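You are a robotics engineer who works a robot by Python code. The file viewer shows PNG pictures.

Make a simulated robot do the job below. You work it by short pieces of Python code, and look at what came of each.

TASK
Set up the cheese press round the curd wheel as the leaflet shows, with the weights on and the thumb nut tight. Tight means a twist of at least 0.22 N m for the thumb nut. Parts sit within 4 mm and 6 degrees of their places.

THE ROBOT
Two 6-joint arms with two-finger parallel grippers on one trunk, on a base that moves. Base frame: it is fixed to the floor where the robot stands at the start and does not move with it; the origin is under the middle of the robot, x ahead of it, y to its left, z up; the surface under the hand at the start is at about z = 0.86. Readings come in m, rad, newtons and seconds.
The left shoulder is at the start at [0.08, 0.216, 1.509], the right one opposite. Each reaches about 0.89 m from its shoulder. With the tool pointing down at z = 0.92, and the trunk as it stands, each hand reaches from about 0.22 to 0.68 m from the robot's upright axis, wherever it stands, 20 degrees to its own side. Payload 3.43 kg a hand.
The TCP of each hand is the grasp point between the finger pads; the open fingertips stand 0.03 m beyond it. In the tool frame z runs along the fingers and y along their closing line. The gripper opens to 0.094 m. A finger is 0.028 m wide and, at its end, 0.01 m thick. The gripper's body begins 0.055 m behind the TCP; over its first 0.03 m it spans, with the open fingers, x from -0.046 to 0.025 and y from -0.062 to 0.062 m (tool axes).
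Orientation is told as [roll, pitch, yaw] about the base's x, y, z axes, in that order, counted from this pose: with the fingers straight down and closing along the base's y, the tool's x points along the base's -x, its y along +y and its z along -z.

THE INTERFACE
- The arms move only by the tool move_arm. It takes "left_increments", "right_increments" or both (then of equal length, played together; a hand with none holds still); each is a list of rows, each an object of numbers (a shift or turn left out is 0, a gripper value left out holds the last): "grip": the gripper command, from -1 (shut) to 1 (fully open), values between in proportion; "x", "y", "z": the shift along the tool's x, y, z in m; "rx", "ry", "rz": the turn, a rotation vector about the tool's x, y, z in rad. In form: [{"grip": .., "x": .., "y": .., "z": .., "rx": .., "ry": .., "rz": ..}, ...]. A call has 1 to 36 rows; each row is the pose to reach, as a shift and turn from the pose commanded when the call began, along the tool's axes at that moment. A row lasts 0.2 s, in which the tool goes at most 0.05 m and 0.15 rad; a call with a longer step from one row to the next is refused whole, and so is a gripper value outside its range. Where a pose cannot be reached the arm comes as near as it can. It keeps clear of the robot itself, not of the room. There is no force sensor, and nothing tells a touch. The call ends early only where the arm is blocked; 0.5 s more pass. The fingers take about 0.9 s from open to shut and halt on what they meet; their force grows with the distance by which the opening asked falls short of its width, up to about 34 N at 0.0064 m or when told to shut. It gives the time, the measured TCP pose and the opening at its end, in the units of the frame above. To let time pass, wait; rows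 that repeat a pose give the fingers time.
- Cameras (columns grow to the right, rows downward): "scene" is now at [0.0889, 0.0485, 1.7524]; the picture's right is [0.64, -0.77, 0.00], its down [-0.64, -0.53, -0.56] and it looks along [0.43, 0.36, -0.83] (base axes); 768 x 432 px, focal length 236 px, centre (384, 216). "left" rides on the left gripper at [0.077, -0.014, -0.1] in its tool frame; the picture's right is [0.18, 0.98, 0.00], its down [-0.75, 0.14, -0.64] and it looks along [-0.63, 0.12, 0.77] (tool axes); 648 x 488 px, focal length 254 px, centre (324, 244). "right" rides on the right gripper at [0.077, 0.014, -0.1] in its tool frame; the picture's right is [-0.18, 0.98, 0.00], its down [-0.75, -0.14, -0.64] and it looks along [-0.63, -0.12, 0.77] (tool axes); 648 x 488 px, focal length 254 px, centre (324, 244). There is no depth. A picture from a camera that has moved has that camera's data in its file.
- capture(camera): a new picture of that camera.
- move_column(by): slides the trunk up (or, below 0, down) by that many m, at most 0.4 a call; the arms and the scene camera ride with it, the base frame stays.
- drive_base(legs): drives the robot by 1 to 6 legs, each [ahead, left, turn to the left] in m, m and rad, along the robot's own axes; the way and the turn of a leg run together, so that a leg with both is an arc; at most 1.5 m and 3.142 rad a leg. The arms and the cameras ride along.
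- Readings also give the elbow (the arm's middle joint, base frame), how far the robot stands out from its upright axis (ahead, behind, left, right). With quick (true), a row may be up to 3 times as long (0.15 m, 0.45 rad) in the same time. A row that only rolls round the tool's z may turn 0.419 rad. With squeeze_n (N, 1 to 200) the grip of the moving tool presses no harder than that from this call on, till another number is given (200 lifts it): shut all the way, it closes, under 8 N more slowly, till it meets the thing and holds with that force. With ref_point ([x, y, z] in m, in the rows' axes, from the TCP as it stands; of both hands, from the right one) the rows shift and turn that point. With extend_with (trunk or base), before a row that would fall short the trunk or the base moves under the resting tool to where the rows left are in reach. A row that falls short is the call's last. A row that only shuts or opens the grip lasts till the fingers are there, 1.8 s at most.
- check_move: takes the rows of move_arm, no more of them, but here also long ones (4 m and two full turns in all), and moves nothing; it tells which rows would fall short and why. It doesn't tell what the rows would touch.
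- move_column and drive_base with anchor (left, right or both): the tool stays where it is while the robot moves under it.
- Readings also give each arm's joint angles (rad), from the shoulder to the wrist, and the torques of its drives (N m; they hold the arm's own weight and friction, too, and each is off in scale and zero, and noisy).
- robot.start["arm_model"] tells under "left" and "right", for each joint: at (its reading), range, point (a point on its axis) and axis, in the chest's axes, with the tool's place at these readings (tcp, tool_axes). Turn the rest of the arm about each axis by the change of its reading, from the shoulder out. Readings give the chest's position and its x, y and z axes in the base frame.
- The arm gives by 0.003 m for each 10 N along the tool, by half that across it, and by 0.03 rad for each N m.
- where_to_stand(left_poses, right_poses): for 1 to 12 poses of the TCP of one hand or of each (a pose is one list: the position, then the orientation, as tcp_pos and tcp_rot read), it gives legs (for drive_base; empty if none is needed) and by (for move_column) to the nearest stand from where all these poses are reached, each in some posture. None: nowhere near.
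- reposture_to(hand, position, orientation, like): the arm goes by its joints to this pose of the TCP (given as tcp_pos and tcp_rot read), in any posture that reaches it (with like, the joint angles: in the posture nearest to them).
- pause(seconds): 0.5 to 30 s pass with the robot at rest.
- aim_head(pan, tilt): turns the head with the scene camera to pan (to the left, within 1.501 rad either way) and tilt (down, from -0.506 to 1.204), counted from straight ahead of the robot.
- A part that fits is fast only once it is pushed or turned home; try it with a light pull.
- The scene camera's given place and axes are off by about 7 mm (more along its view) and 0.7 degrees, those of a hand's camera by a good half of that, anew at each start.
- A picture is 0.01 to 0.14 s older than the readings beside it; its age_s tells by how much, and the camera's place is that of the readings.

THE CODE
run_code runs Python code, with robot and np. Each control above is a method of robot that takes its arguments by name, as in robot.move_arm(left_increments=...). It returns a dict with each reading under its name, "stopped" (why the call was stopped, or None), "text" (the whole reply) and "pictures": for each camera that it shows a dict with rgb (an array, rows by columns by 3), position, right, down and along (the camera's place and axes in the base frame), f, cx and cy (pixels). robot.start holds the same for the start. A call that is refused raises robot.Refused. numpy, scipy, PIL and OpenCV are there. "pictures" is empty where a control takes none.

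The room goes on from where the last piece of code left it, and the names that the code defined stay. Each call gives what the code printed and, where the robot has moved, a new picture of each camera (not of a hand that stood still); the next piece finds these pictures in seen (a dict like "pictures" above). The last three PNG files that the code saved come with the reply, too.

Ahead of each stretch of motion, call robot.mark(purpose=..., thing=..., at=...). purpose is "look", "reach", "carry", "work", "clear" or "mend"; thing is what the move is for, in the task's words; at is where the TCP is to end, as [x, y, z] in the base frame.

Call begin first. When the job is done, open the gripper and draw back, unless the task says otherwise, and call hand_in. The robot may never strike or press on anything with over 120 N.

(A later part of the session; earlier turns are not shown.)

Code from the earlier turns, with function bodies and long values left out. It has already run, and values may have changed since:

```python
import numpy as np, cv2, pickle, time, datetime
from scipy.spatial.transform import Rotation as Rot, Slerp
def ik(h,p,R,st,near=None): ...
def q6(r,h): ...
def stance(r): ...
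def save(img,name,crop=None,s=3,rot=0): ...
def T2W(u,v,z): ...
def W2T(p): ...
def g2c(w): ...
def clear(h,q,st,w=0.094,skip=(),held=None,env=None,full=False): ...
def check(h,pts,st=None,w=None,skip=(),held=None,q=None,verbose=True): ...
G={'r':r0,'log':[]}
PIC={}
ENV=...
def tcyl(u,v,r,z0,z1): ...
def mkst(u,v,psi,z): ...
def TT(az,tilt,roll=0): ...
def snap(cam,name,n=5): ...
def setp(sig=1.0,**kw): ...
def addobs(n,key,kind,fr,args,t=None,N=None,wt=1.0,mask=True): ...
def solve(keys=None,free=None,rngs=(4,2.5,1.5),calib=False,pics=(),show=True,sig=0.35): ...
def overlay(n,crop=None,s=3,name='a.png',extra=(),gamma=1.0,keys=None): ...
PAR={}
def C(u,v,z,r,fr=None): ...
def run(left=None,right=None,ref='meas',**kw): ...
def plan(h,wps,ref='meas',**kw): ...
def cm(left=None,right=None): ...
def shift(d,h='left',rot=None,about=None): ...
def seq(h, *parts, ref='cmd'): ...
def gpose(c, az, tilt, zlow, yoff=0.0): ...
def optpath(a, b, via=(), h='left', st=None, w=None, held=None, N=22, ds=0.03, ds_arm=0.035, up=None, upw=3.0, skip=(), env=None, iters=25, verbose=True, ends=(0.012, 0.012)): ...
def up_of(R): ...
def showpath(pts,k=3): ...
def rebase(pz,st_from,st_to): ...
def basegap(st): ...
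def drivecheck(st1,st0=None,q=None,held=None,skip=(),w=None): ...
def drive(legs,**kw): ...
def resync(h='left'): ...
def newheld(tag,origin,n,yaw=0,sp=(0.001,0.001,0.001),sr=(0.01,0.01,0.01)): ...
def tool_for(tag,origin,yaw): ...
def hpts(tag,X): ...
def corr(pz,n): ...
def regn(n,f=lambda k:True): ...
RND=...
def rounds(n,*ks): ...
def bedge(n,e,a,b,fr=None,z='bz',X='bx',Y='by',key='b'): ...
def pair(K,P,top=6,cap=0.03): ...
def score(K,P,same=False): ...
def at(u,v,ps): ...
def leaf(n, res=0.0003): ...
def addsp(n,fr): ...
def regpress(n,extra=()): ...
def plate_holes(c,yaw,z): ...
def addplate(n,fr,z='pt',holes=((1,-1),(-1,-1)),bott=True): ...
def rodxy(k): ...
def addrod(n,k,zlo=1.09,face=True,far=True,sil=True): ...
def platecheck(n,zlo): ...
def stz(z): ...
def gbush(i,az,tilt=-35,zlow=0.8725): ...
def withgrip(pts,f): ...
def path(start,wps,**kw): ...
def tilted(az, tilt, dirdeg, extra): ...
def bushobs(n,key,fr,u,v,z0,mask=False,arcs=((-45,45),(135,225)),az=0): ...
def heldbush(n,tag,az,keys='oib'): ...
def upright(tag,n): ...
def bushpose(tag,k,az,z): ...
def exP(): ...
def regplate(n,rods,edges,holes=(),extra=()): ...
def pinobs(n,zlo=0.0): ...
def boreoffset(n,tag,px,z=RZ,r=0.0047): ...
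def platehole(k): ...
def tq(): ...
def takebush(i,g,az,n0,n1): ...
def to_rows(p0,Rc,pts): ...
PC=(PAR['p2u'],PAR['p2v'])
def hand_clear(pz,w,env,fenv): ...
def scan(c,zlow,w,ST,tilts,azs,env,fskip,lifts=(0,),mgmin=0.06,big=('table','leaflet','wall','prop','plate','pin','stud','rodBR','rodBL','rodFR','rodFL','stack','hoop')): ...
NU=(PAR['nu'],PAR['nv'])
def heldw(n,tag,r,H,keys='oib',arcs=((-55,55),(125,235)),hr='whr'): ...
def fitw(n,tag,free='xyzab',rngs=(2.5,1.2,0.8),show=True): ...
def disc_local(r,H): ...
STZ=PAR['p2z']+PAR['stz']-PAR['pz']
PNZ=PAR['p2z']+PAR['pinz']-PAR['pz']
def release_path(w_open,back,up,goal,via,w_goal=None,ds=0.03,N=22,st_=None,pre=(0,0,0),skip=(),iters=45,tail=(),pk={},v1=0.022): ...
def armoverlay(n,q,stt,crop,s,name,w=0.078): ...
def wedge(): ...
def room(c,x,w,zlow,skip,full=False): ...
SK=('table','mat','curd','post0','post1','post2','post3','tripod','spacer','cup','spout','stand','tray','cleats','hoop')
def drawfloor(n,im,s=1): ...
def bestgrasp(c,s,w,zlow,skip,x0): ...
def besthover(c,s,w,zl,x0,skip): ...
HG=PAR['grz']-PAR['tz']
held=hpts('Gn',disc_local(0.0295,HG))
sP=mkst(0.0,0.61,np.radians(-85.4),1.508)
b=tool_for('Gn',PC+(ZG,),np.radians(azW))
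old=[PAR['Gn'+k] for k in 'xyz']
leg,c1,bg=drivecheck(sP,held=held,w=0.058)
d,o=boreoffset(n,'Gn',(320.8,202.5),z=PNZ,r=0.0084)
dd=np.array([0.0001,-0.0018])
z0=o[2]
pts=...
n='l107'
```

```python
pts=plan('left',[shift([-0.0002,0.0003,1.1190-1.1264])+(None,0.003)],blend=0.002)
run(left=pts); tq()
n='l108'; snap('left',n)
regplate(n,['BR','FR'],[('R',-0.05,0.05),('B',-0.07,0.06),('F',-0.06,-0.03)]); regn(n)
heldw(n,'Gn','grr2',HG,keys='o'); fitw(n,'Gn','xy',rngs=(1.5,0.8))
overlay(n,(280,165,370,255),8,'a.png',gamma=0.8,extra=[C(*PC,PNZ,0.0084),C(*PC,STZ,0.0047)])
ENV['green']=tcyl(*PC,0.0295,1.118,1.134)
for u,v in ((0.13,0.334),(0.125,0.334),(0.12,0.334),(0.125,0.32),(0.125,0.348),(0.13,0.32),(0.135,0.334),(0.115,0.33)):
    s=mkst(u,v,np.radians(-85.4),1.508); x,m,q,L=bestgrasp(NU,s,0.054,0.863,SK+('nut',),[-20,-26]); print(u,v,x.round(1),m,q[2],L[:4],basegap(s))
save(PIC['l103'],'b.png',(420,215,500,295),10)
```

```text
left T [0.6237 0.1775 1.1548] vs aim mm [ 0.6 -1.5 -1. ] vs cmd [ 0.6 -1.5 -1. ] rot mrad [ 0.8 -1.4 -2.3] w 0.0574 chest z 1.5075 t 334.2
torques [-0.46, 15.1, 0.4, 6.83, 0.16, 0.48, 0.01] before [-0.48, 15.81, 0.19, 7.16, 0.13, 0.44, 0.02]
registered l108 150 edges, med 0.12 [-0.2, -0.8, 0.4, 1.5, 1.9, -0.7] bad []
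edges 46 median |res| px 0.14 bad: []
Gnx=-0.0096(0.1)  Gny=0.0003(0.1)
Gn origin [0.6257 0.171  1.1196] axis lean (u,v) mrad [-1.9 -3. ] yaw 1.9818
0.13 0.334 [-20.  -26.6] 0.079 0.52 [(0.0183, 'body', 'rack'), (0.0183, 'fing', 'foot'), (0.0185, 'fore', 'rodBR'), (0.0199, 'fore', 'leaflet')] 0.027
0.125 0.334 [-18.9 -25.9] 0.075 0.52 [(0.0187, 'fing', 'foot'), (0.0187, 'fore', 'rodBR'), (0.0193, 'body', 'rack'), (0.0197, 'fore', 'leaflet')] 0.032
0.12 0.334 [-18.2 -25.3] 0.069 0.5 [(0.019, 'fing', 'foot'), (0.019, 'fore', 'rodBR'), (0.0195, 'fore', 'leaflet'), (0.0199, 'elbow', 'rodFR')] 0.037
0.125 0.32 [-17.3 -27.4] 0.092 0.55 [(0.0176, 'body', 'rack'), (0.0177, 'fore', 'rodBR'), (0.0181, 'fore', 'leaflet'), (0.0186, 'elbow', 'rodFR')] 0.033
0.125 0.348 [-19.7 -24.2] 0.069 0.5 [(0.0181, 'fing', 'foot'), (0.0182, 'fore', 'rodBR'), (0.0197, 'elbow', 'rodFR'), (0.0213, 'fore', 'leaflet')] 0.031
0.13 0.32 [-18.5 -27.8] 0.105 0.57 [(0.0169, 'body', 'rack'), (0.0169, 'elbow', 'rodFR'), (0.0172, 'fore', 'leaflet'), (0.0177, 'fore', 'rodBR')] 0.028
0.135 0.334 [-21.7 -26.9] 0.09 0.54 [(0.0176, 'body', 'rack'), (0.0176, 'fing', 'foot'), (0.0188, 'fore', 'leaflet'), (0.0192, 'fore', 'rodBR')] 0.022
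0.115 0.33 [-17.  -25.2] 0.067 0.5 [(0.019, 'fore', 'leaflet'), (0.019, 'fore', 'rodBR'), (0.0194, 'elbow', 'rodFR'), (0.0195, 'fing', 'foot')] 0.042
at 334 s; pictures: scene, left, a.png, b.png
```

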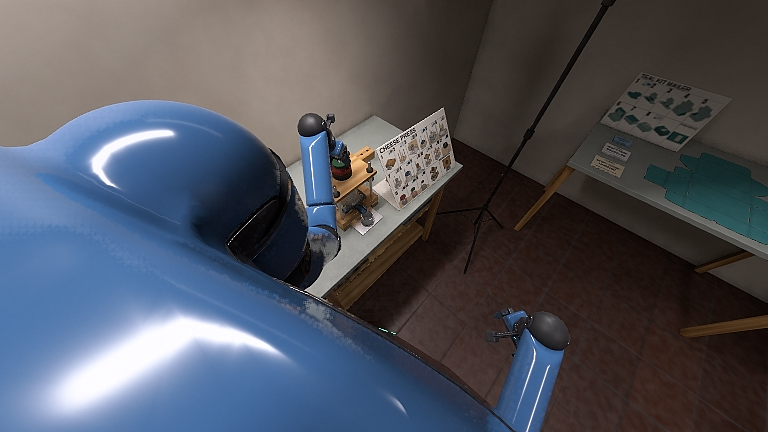

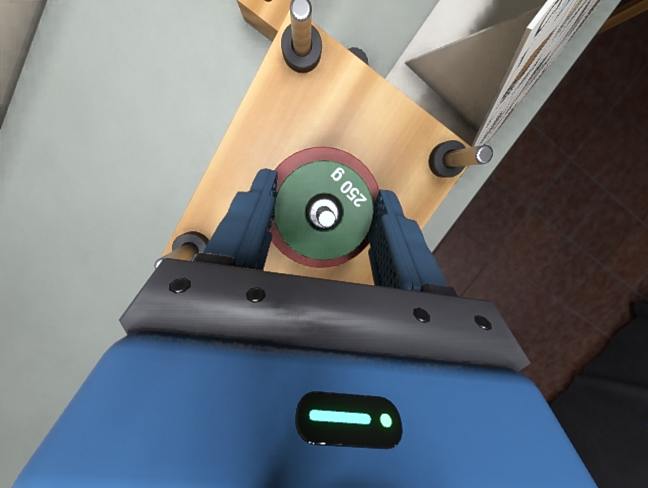

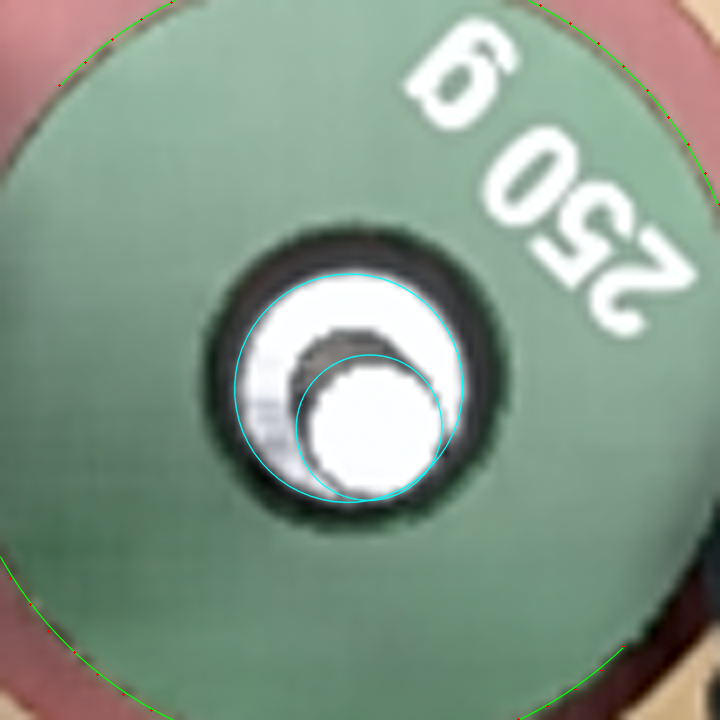

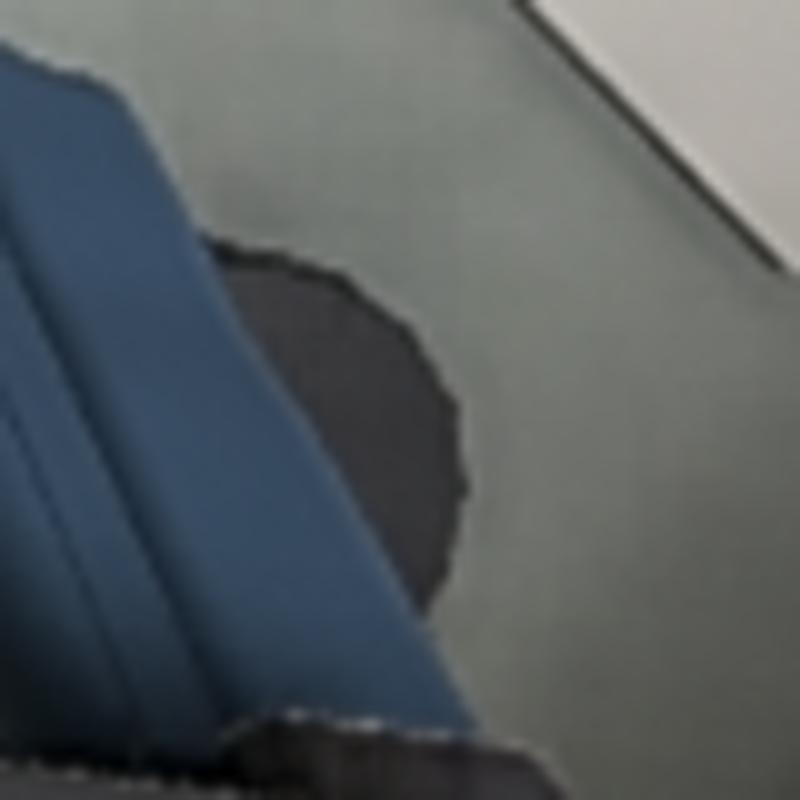

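```python
sN=mkst(0.121,0.333,np.radians(-85.4),1.508); sP=stance(G['r']); sP[3]=1.508
x,m,q,L=bestgrasp(NU,sN,0.054,0.863,SK+('nut',),[-18,-25]); print(x,m,q,L); gN=gpose(NU,*x,0.863)
hN=besthover(NU,sN,0.054,0.863+0.028,x,SK+('nut',))
a0=G['cmd']['left']; a1=(a0[0]-a0[1][:,2]*0.005+[0,0,0.052],a0[1]); q1,m1=ik('left',*a1,sP); print(q1,m1)
leg,c1,bg=drivecheck(sN,q=q1,w=0.072)
s_=rebase(a1,sP,sN); print(W2T(s_[0]))
viaN=[(T2W(0.74,-0.07,1.13),TT(70,-20)),(T2W(0.71,-0.04,1.03),TT(20,-18))]
wp=optpath(s_,hN,via=viaN,w=0.058,ds=0.03,st=sN,iters=45)
P=path(s_,wp,blend=0.015); check('left',P,st=sN,q=q1,w=0.058); showpath(P,2)
check('left',path(hN,[gN+(None,0.008)]),st=sN,q=ik('left',*hN,sN)[0],w=0.054,skip=('table',))
```

```text
[-18.3125 -25.625 ] 0.069 [ 0.85  0.65  0.5   0.14 -1.58  0.29] [(0.019, 'fing', 'foot'), (0.019, 'fore', 'rodBR'), (0.0197, 'fore', 'leaflet'), (0.0198, 'body', 'rack')]
hover [-22.2 -28.8   1.4  -1.1] 0.083 [ 0.85  0.68  0.53  0.12 -1.7   0.24] [(0.029, 'fore', 'rodBR'), (0.0291, 'fore', 'leaflet'), (0.0305, 'elbow', 'leaflet'), (0.0355, 'elbow', 'rodFR')]
[ 0.8249  0.4967  1.8254  0.2133 -1.9104  2.7707] 0.09673808511156778
leg [0.287 0.098 0.002] left (0.0395, 'fing', 'stud', np.float64(0.04)) right (0.3602, 'fing', 'table') base 0.036
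[ 0.743  -0.0958  1.2123]
optpath it 6 cost 1.93 len 0.31
left rows 21 joint margin (0.079, 12, array([ 0.8956,  0.5079,  1.2812,  0.3678, -1.9277,  1.163 ])) max dq (0.14, 8) 
  clear [(0.0195, 'fing', 'nut', 20), (0.029, 'fore', 'rodBR', 20), (0.0291, 'fore', 'leaflet', 20), (0.0305, 'elbow', 'leaflet', 20), (0.031, 'fing', 'table', 20)]
    [ 0.742 -0.096  1.207] lean  26 toward  -68, cam side  -69
    [ 0.738 -0.094  1.186] lean  25 toward  -78, cam side  -82
    [ 0.733 -0.091  1.16 ] lean  24 toward  -91, cam side  -96
    [ 0.728 -0.086  1.134] lean  23 toward -104, cam side -111
    [ 0.723 -0.081  1.108] lean  22 toward -118, cam side -125
    [ 0.718 -0.073  1.08 ] lean  22 toward -132, cam side -140
    [ 0.714 -0.064  1.052] lean  22 toward -148, cam side -154
    [ 0.708 -0.053  1.022] lean  23 toward -166, cam side -168
    [ 0.701 -0.04   0.988] lean  26 toward  177, cam side  179
    [ 0.692 -0.026  0.949] lean  28 toward  161, cam side  166
    [ 0.684 -0.017  0.924] lean  29 toward  158, cam side  158
    [ 0.684 -0.017  0.924] lean  29 toward  158, cam side  158
left rows 4 joint margin (0.069, 3, array([ 0.8537,  0.6531,  0.5024,  0.1353, -1.583 ,  0.2894])) max dq (0.03, 3) 
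  clear [(0.0067, 'fing', 'nut', 2), (0.019, 'fing', 'foot', 3), (0.019, 'fore', 'rodBR', 3), (0.0197, 'fore', 'leaflet', 3), (0.0198, 'body', 'rack', 3)]
at 334 s; pictures: none, as the robot has not moved
```

```python
P=path(a0,[a1+(None,0.025)],blend=0.01); g_=g2c(0.072)
pts=[(a0[0],a0[1],g_)]+[(p,R,g_) for p,R,g in P]
check('left',pts,w=0.072); cm(pts)
robot.mark(purpose='clear',thing='green 250 g weight',at=[float(x) for x in a1[0]])
run(left=pts)
leg,c1,bg=drivecheck(sN,w=0.072); assert c1>0.03 and bg>0.02
n='l109'; snap('left',n); save(PIC[n],'a.png',(180,30,480,300),4); snap('scene','s18'); save(PIC['s18'],'c.png',(290,120,410,240),8)
robot.mark(purpose='reach',thing='thumb nut',at=[float(x) for x in gN[0]])
drive([leg]); resync()
n='l110'; snap('left',n)
sN=stance(G['r']); sN[3]=1.508
x,m,q,L=bestgrasp(NU,sN,0.054,0.863,SK+('nut',),[-18,-25]); print(x,m,q,L); gN=gpose(NU,*x,0.863); aN,tN=x
hN=besthover(NU,sN,0.054,0.863+0.028,x,SK+('nut',))
wp=optpath(G['cmd']['left'],hN,via=viaN,w=0.058,ds=0.03,iters=45)
P=plan('left',wp,blend=0.015,vmax=0.036,wmax=0.14,acc=0.007); pts=[(p,R,g2c(0.055)) for p,R,g in P]; mg,cl,dq,q=check('left',pts); cm(pts)
overlay(n,None,2,'b.png',extra=[C(*NU,PAR['nz'],PAR['nr']),('line',None,(0.587,0.024,1.125,0.572,-0.40,1.125))])
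```

```text
left rows 5 joint margin (0.095, 4, array([ 0.8249,  0.4975,  1.8259,  0.2134, -1.9117,  2.7709])) max dq (0.05, 2) 
  clear [(0.0031, 'fing', 'red', 0), (0.0057, 'fing', 'green', 0), (0.0201, 'fing', 'black', 0), (0.0255, 'fing', 'pin', 0), (0.0305, 'fing', 'stud', 1)]
every row is in reach
left T [0.6226 0.1761 1.2099] vs aim mm [ 0.3 -5.  -2.4] vs cmd [ 0.3 -5.  -2.4] rot mrad [-0.2 -1.8 -2.3] w 0.0724 chest z 1.5075 t 336.0
leg [0.287 0.098 0.002] left (0.0386, 'fing', 'stud', np.float64(0.0)) right (0.3602, 'fing', 'table') base 0.036
stance [  0.1202   0.3338 -85.417    1.5083] left T [ 0.7439 -0.0975  1.2102] vs cmd [ 1.6 -2.2 -2.9] [ 1.2 -1.  -1.9] t 339.6
[-18.2539 -25.3906] 0.069 [ 0.85  0.65  0.5   0.13 -1.58  0.29] [(0.019, 'fing', 'foot'), (0.019, 'fore', 'rodBR'), (0.0196, 'fore', 'leaflet'), (0.0201, 'body', 'rack')]
hover [-21.3 -28.4   1.3  -1.8] 0.084 [ 0.85  0.68  0.53  0.13 -1.69  0.26] [(0.0291, 'fore', 'leaflet'), (0.0291, 'fore', 'rodBR'), (0.0308, 'elbow', 'leaflet'), (0.0352, 'elbow', 'rodFR')]
optpath it 7 cost 1.90 len 0.30
left rows 22 joint margin (0.079, 12, array([ 0.8971,  0.5046,  1.2976,  0.3613, -1.9278,  1.2183])) max dq (0.15, 9) 
  clear [(0.0184, 'fing', 'nut', 21), (0.0292, 'fore', 'rodBR', 21), (0.0293, 'fore', 'leaflet', 21), (0.031, 'fing', 'table', 21), (0.0311, 'elbow', 'leaflet', 21)]
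every row is in reach
at 340 s; pictures: scene, right, left, a.png, c.png, b.png
```

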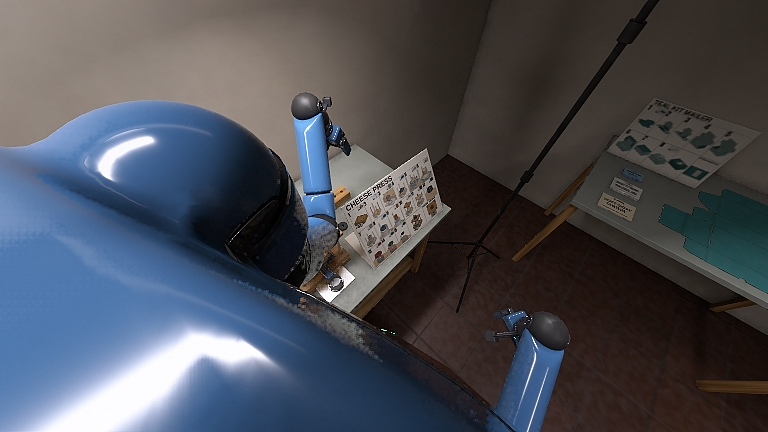

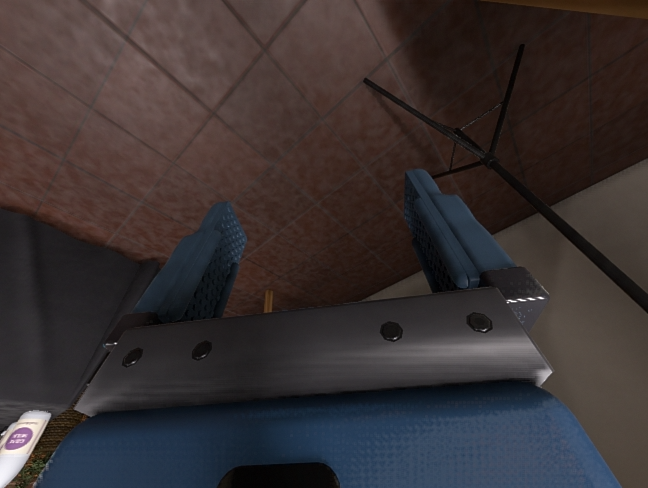

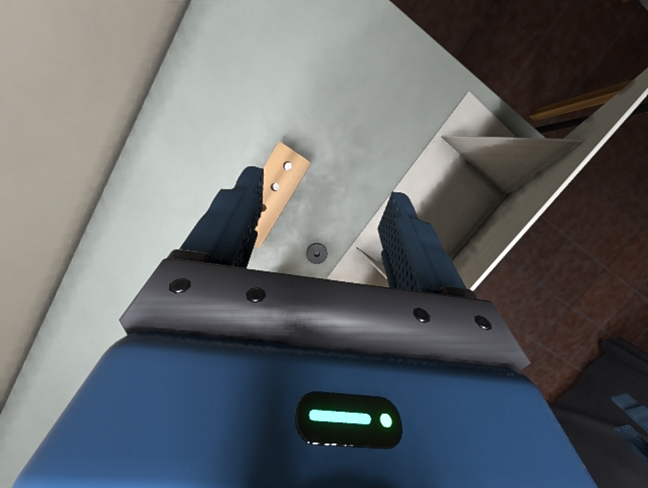

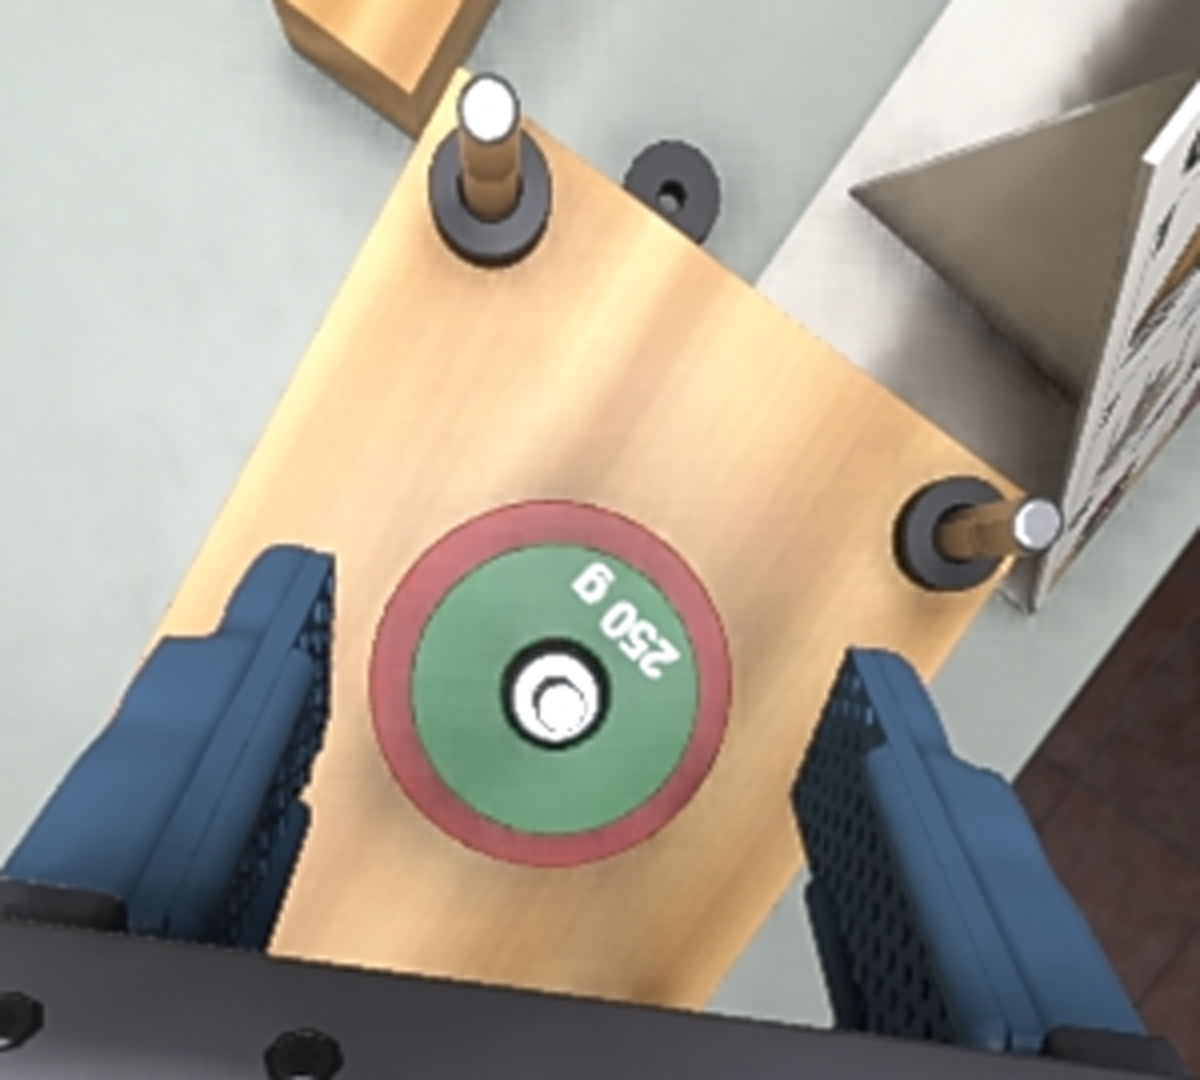

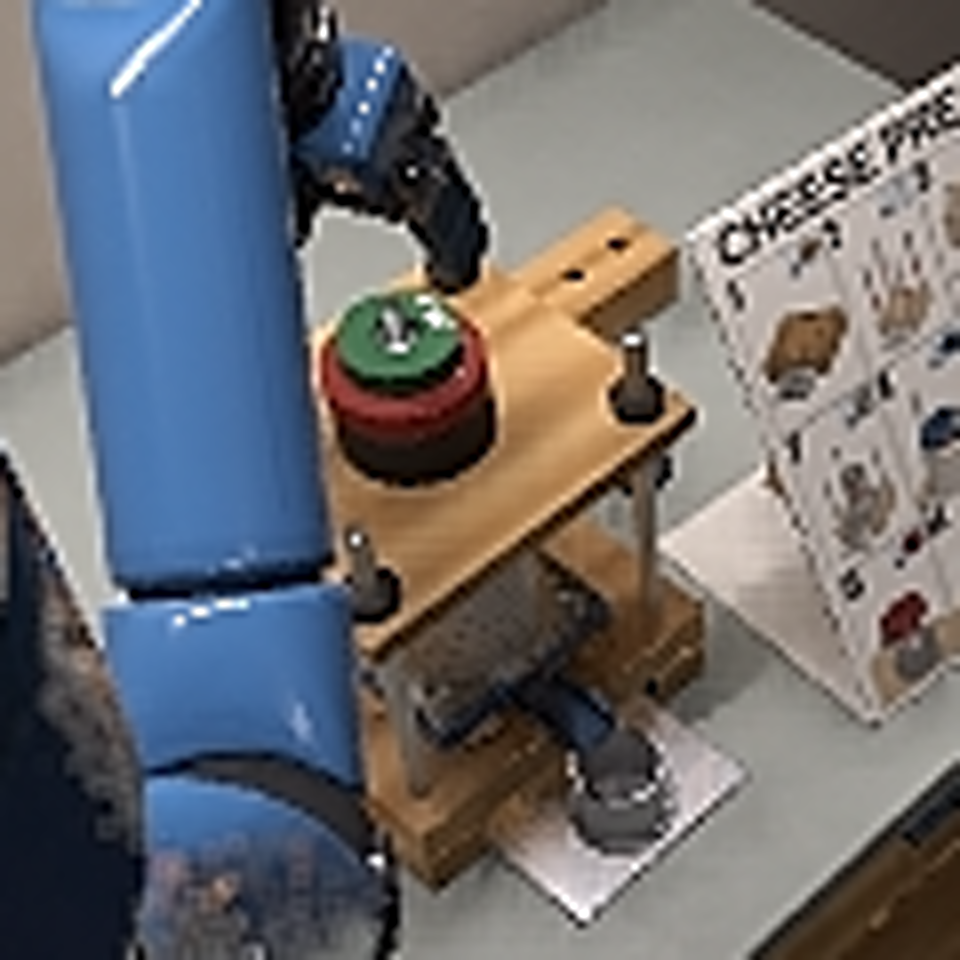

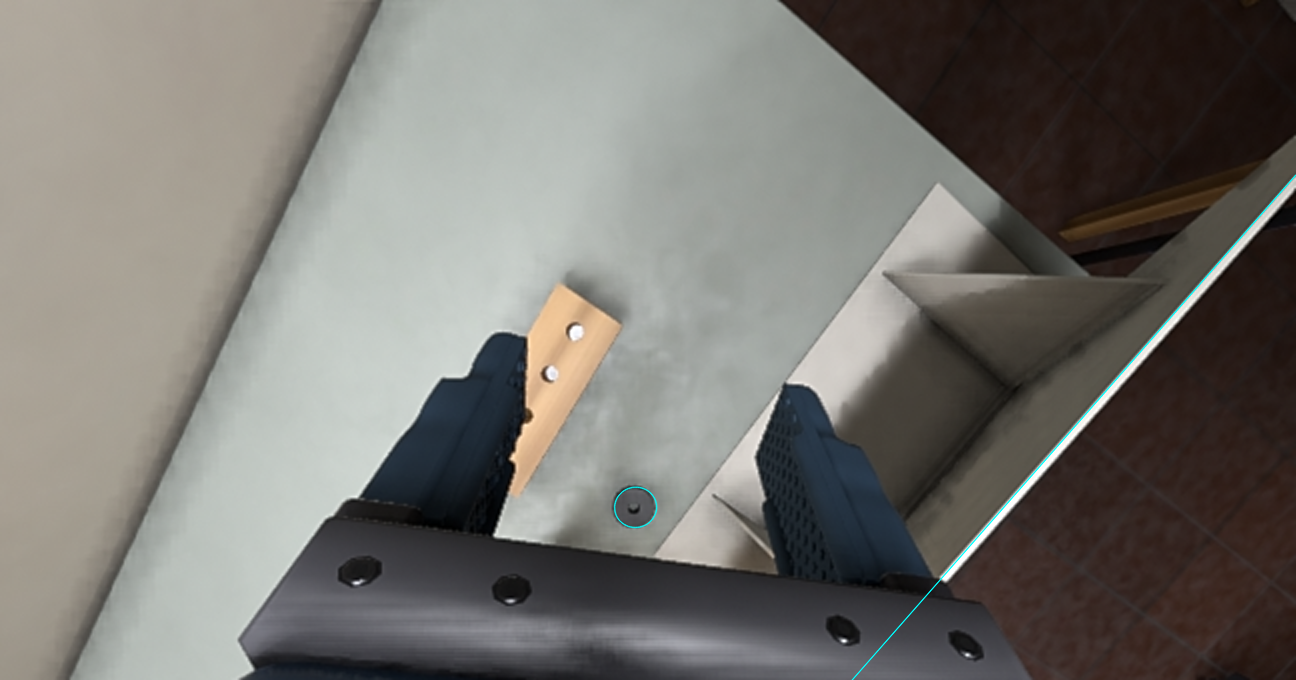

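```python
assert mg>0.06 and cl>0.015
run(left=pts); print(q6(G['r'],'left'),clear('left',q6(G['r'],'left'),stance(G['r']),0.055,skip=SK,full=True)[:4])
n='l111'; snap('left',n); save(PIC[n],'b.png',None,2)
rounds(n,'nut'); bedge(n,'R',-0.07,0.06)
for i in range(6): setp(**{n+'_%d'%i:(0.,0.001 if i<3 else 0.002)})
regn(n); overlay(n,(275,160,365,250),10,'a.png',gamma=0.55)
```

```text
left T [ 0.682  -0.0175  0.9219] vs aim mm [-1.7  0.4 -2.1] vs cmd [-1.7  0.4 -2.1] rot mrad [ 0.9 -2.6 -1.6] w 0.0557 chest z 1.5074 t 344.3
[ 0.843  0.677  0.534  0.129 -1.691  0.26 ] [(0.0158, 'fing', 'nut'), (0.0266, 'fore', 'leaflet'), (0.0284, 'fore', 'rodBR'), (0.0291, 'elbow', 'leaflet')]
registered l111 61 edges, med 0.24 [0.5, -1.1, 1.7, -0.3, 0.5, -0.7] bad []
at 344 s; pictures: scene, left, b.png, a.png
```

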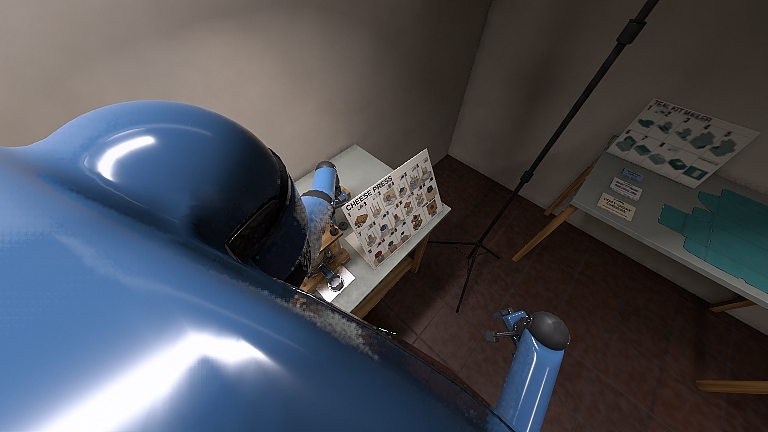

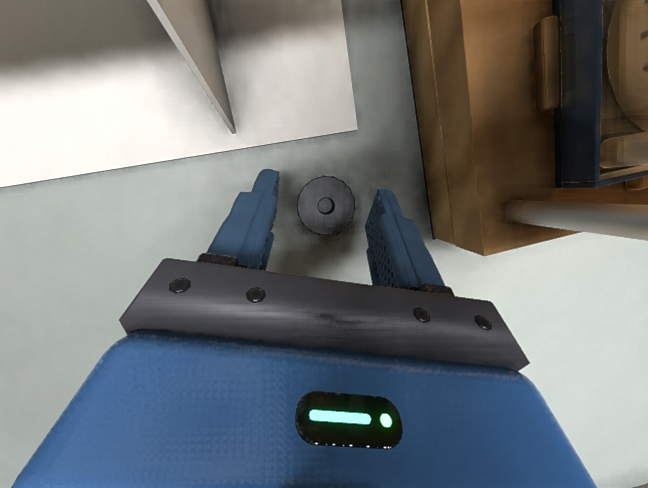

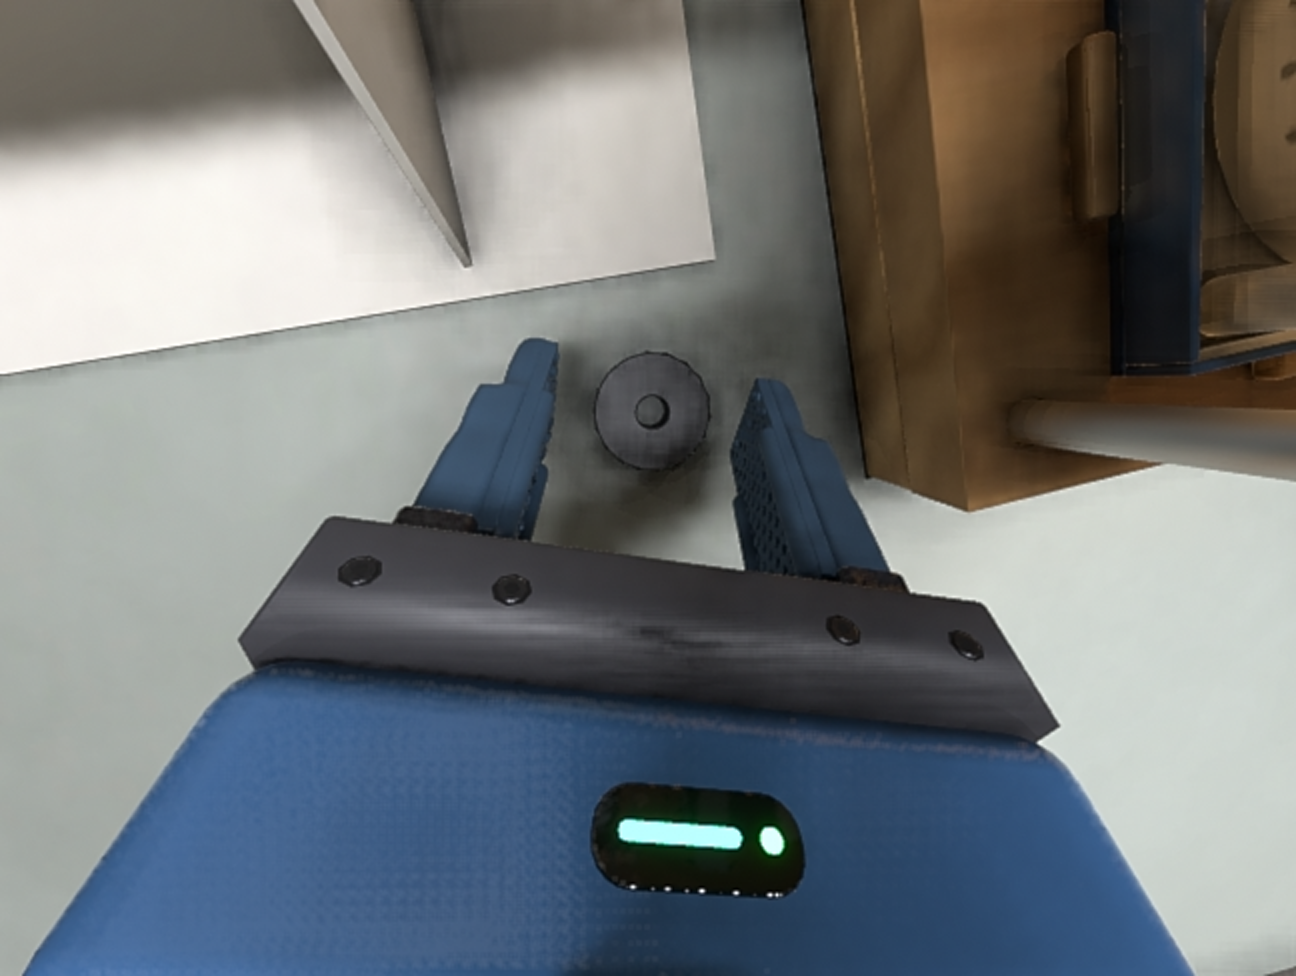

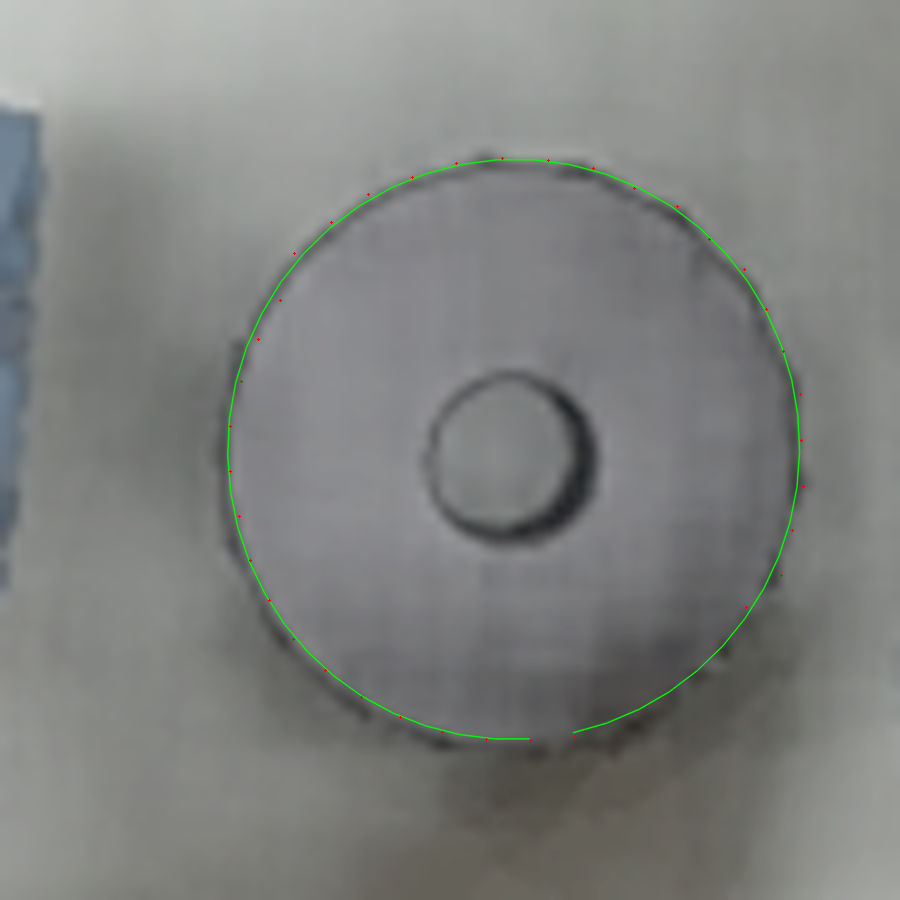

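```python
setp(nbr=(0.0058,0.0005),nu=(PAR['nu'],0.0006),nv=(PAR['nv'],0.0006),nr=(0.0202,0.0004))
addobs(n,'nuth','circ',None,('nu','nv','nz','nbr'),N=20,mask=False); addobs(n,'nutb','arc',None,('nu','nv','tz+0.0003','nbr'),(110,250),N=10,mask=False)
setp(**{n+'_2':(0.0005,0.0006)})
solve(lambda k:k[0]==n,free=['nu','nv','nr','nbr'],pics=[n],rngs=(1.5,1.0)); print([round(PAR[n+'_%d'%i]*1000,1) for i in range(6)])
overlay(n,(275,160,365,250),10,'b.png',gamma=0.55)
NU=(PAR['nu'],PAR['nv']); gN=gpose(NU,aN,tN,0.863)
t=corr(gN,n); print(W2T(gN[0]),W2T(t[0]-G['cmd']['left'][0]),W2T(t[0]-gN[0]))
pts=seq('left',('m',[t+(None,0.008)],{}),('g',-1.0)); mg,cl,dq,q=check('left',pts[:-1],skip=('table','nut')); cm(pts)
assert np.linalg.norm(t[0]-gN[0])<0.004 and mg>0.04 and cl>0.014
r=run(left=pts); tq()
n0=n; n='l112'; snap('left',n)
for j in range(6): setp(**{n+'_%d'%j:(PAR[n0+'_%d'%j]*0.7,0.0005 if j<3 else 0.001)})
HN=PAR['nz']-PAR['tz']
newheld('N',NU+(PAR['tz'],),n,np.radians(aN),sp=(0.0008,0.001,0.0004),sr=(0.003,0.003,0))
heldw(n,'N','nr',HN,hr='nbr'); fitw(n,'N',rngs=(1.5,1)); overlay(n,(275,160,375,260),9,'a.png',gamma=0.55); print(q6(G['r'],'left'))
```

```text
edges 90 median |res| px 0.27 bad: []
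nbr=0.0057(0.1)  nr=0.0199(0.1)  nu=0.6735(0.5)  nv=-0.0109(0.3)
[0.3, -0.4, 0.8, 0.4, 0.0, -0.2]
[ 0.6803 -0.0131  0.8961] [-0.0019  0.0049 -0.0266] [0.0015 0.     0.0014]
left rows 4 joint margin (0.064, 3, array([ 0.8552,  0.662 ,  0.4931,  0.1362, -1.5804,  0.2887])) max dq (0.03, 0) 
  clear [(0.018, 'fore', 'rodBR', 3), (0.0207, 'fing', 'foot', 3), (0.0208, 'body', 'rack', 3), (0.0218, 'fore', 'leaflet', 3), (0.0222, 'elbow', 'rodFR', 3)]
every row is in reach
left T [ 0.6806 -0.0132  0.8961] vs aim mm [-1.2 -0.1 -1.4] vs cmd [-1.2 -0.1 -1.4] rot mrad [ 2.7 -0.2  1.9] w 0.0375 chest z 1.5074 t 346.4
torques [-0.42, 15.14, 0.62, 5.11, 0.12, -0.46, 0.06] before [-0.61, 16.02, 0.08, 5.46, 0.15, -0.6, 0.06]
edges 75 median |res| px 0.28 bad: []
Na=-0.0008(2.9)  Nb=-0.0011(2.9)  Nx=-0.0090(0.2)  Ny=0.0001(0.1)  Nz=0.0359(0.3)
N origin [ 0.6737 -0.0111  0.8603] axis lean (u,v) mrad [-0.8  1.1] yaw -0.3186
[ 0.853  0.667  0.476  0.134 -1.571  0.293]
at 346 s; pictures: scene, left, b.png, a.png
```

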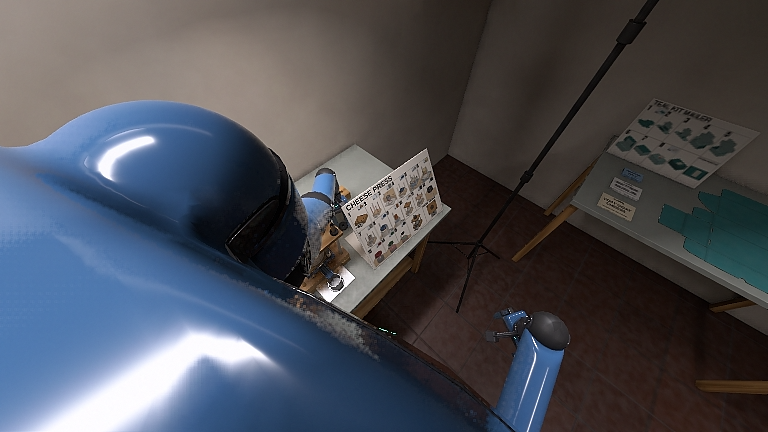

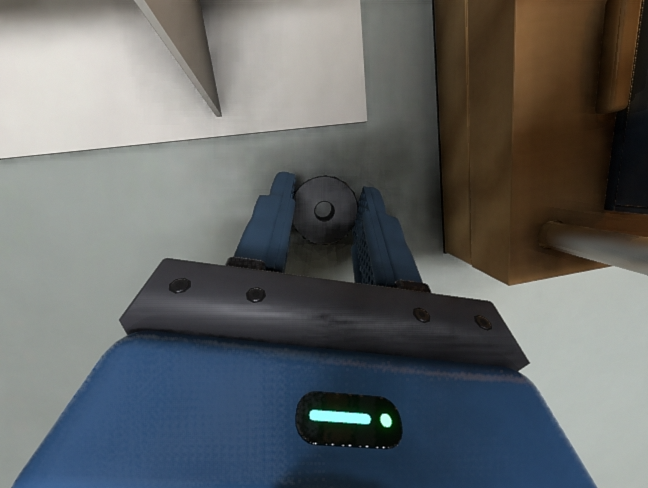

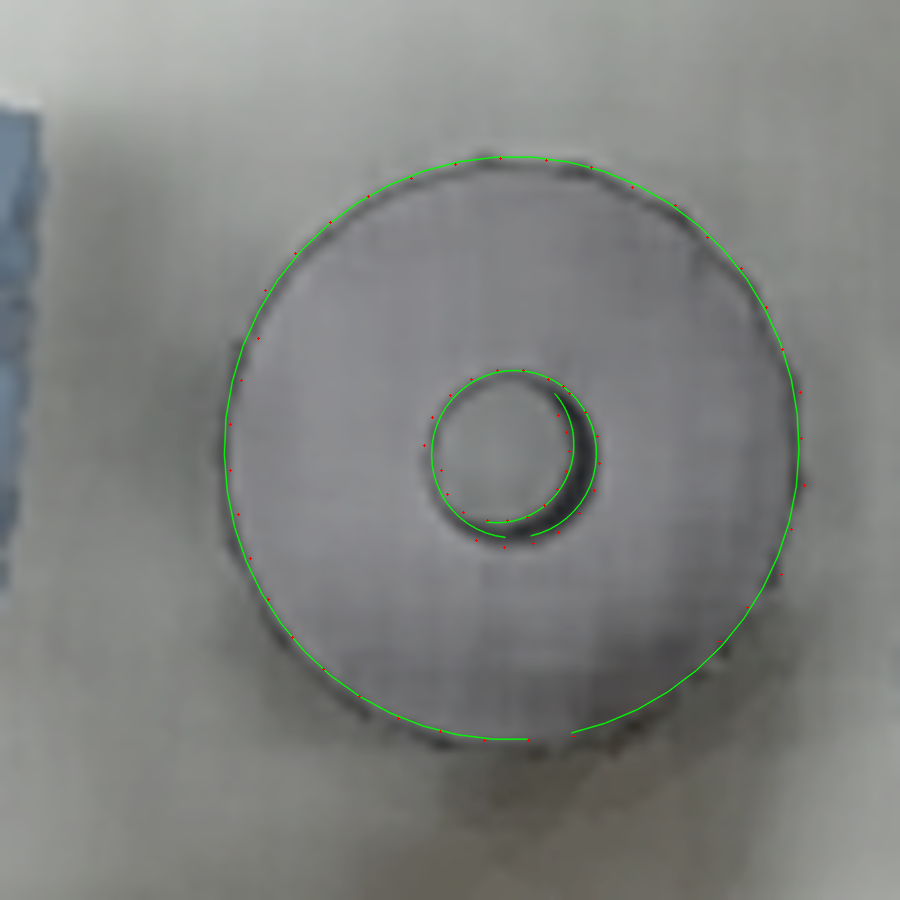

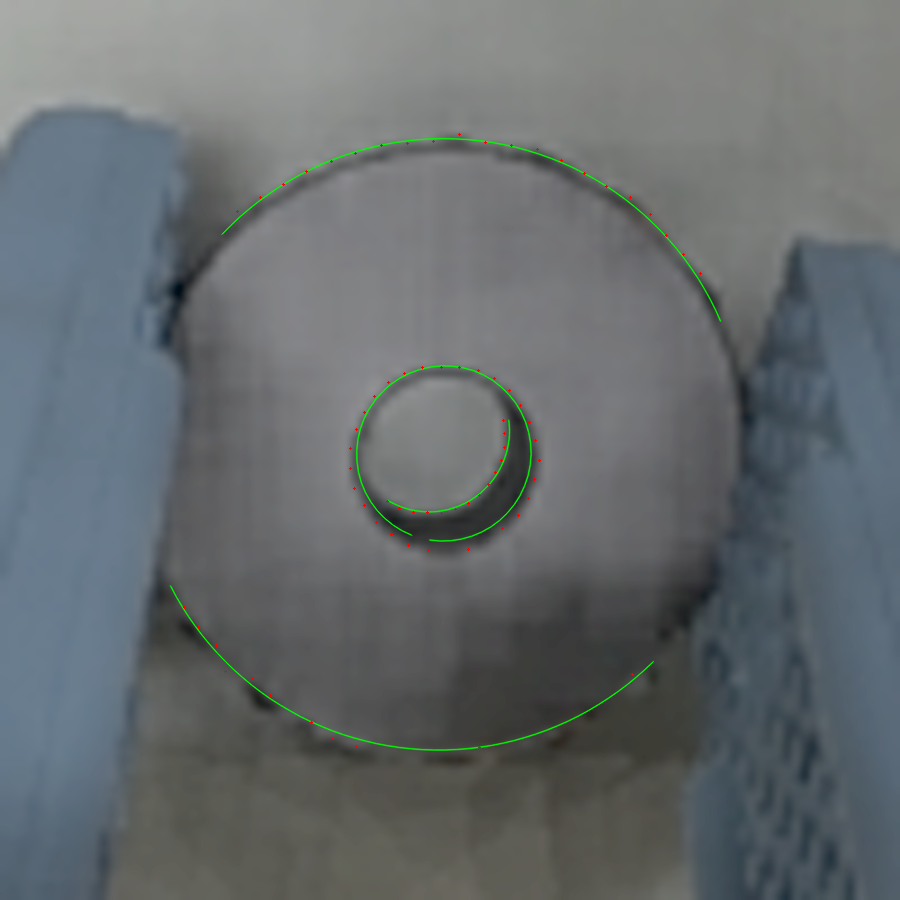

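```python
ENV.pop('nut',None); held=hpts('N',disc_local(0.0205,HN)[:60])
for u,v in ((-0.03,0.66),(-0.05,0.66),(-0.07,0.66),(-0.08,0.62),(-0.10,0.62),(-0.10,0.58),(-0.12,0.58),(-0.14,0.58),(-0.14,0.54),(-0.16,0.54)):
    s=mkst(u,v,np.radians(-85.4),1.508); ok=[]
    for az in range(-20,150,2):
        q,m=ik('left',*tool_for('N',PC+(STZ-0.004,),np.radians(az)),s)
        if q is not None and q[5]>0 and m>0.055: ok.append(az)
    v1=ik('left',T2W(*PC,1.185),TT(-40,0),s); v2=ik('left',T2W(*PC,1.165),TT(-40,0),s)
    hv_=ik('left',*tool_for('N',PC+(STZ+0.02,),np.radians(ok[-1])),s)
    print(u,v,'tilted az',ok[0],ok[-1],len(ok)*2,'hover',round(hv_[1],2),'vertical J6',v1[0][4].round(2),'J4',v2[0][2].round(2),'drive %.3f'%np.hypot(u-0.12,v-0.334))
```

```text
-0.03 0.66 tilted az 14 124 112 hover 0.05 vertical J6 -1.96 J4 1.06 drive 0.359
-0.05 0.66 tilted az 26 124 100 hover 0.08 vertical J6 -1.91 J4 0.96 drive 0.368
-0.07 0.66 tilted az 38 126 90 hover 0.07 vertical J6 -1.85 J4 0.83 drive 0.377
-0.08 0.62 tilted az 28 130 104 hover 0.05 vertical J6 -1.92 J4 0.98 drive 0.349
-0.1 0.62 tilted az 40 130 92 hover 0.07 vertical J6 -1.86 J4 0.85 drive 0.361
-0.1 0.58 tilted az 28 134 108 hover 0.05 vertical J6 -1.95 J4 1.04 drive 0.330
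-0.12 0.58 tilted az 40 134 96 hover 0.07 vertical J6 -1.89 J4 0.91 drive 0.344
-0.14 0.58 tilted az 52 136 86 hover 0.06 vertical J6 -1.81 J4 0.75 drive 0.358
-0.14 0.54 tilted az 42 138 98 hover 0.07 vertical J6 -1.91 J4 0.94 drive 0.332
-0.16 0.54 tilted az 54 140 88 hover 0.06 vertical J6 -1.83 J4 0.79 drive 0.348
at 346 s; pictures: none, as the robot has not moved
```

```python
sT=mkst(-0.095,0.61,np.radians(-85.4),1.508); azW=127
b=tool_for('N',PC+(STZ,),np.radians(azW)); bH=tool_for('N',PC+(STZ+0.02,),np.radians(azW)); print(ik('left',*bH,sT),ik('left',*b,sT))
tv=rebase(bH,sT,sN); print(W2T(tv[0]))
a1=(hN[0]+(G['cmd']['left'][0]-gN[0])-[0,0,0.008],Rot.from_rotvec(0.5*Rot.from_matrix(hN[1]@gN[1].T).as_rotvec()).as_matrix()@gN[1])
wp=optpath(a1,tv,via=[(T2W(0.72,-0.04,1.03),TT(25,-22)),(T2W(0.78,-0.08,1.13),TT(75,-24))],held=held,w=0.038,up=up_of(b[1]),upw=0.5,ds=0.03,iters=45)
pts=plan('left',[a1+(None,0.01)]+wp,blend=0.012,vmax=0.038,wmax=0.14,acc=0.008)
mg,cl,dq,q=check('left',pts,held=held,w=0.038,skip=('table',)); cm(pts); showpath(pts,3)
drivecheck(sT,q=q,held=held,w=0.038)
```

```text
(array([ 0.8955,  0.6586,  1.516 ,  0.1435, -1.7473,  2.8702]), np.float64(0.1317343120568224)) (array([ 0.8955,  0.633 ,  1.4938,  0.1424, -1.7   ,  2.8633]), np.float64(0.1386217381982906))
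[ 0.8363 -0.0985  1.2093]
optpath it 7 cost 2.10 len 0.34
left rows 24 joint margin (0.074, 0, array([ 0.8528,  0.6651,  0.514 ,  0.1347, -1.6151,  0.2844])) max dq (0.14, 15) 
  clear [(0.0209, 'fore', 'rodBR', 0), (0.0235, 'fore', 'leaflet', 0), (0.0255, 'elbow', 'rodFR', 0), (0.0275, 'fore', 'rodFR', 0), (0.028, 'body', 'rack', 0)]
every row is in reach
    [ 0.683 -0.015  0.906] lean  26 toward  161, cam side  161
    [ 0.693 -0.028  0.939] lean  27 toward  161, cam side  168
    [ 0.71  -0.051  0.99 ] lean  26 toward -179, cam side -171
    [ 0.731 -0.07   1.035] lean  25 toward -151, cam side -148
    [ 0.755 -0.084  1.078] lean  25 toward -126, cam side -125
    [ 0.781 -0.094  1.122] lean  25 toward -101, cam side -101
    [ 0.809 -0.099  1.165] lean  25 toward  -77, cam side  -77
    [ 0.831 -0.099  1.2  ] lean  26 toward  -58, cam side  -58
    [ 0.836 -0.098  1.209] lean  26 toward  -53, cam side  -53
leg [-0.291 -0.192  0.   ] left (0.0196, 'held', 'stud', np.float64(0.96)) right (0.3612, 'fing', 'table') base 0.037
at 346 s; pictures: scene
```

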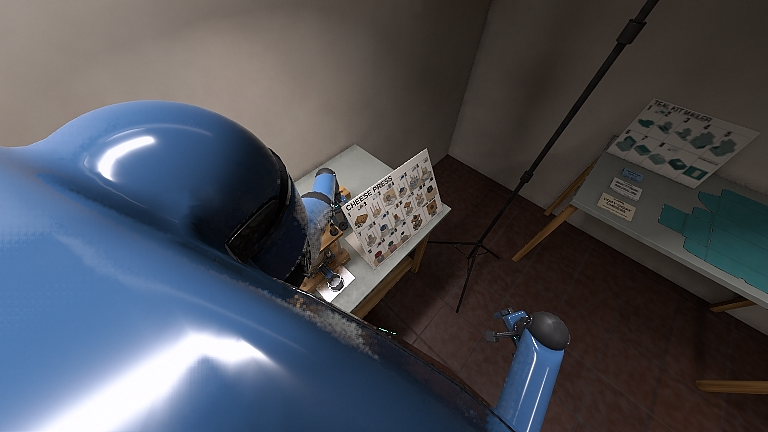

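```python
robot.mark(purpose='carry',thing='thumb nut',at=[float(x) for x in b[0]])
run(left=pts)
n='l113'; snap('left',n); heldw(n,'N','nr',HN,hr='nbr'); old=[PAR['N'+k] for k in 'xyz']; fitw(n,'N','xyz',rngs=(1.5,1)); overlay(n,(275,160,375,260),9,'c.png',gamma=0.7)
assert np.abs(np.array([PAR['N'+k] for k in 'xyz'])-old).max()<0.002 and G['r']['left_gripper_width']>0.036
leg,c1,bg=drivecheck(sT,held=held,w=0.038); assert c1>0.015 and bg>0.02
drive([leg]); resync()
n='l114'; snap('left',n); save(PIC[n],'a.png',None,2); save(PIC[n],'b.png',(280,165,370,255),8)
```

```text
left T [ 0.8362 -0.0995  1.2068] vs aim mm [-0.  -1.1 -2.5] vs cmd [-0.  -1.1 -2.5] rot mrad [ 0.8  0.5 -0.4] w 0.0375 chest z 1.5073 t 351.7
edges 87 median |res| px 0.46 bad: [(('l113', 'w_i'), 30, 0.7)]
Nx=-0.0090(0.2)  Ny=0.0002(0.1)  Nz=0.0353(0.3)
N origin [ 0.8403 -0.1053  1.1711] axis lean (u,v) mrad [ 0.8 -1.4] yaw 2.2167
leg [-0.291 -0.192  0.   ] left (0.0173, 'held', 'stud', np.float64(0.96)) right (0.361, 'fing', 'table') base 0.037
stance [ -0.0957   0.6056 -85.5194   1.5081] left T [0.6203 0.1696 1.2047] vs cmd [ 0.5 -1.3 -5.4] [-1.2  3.  -3. ] t 354.3
at 354 s; pictures: scene, right, left, c.png, a.png, b.png
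```

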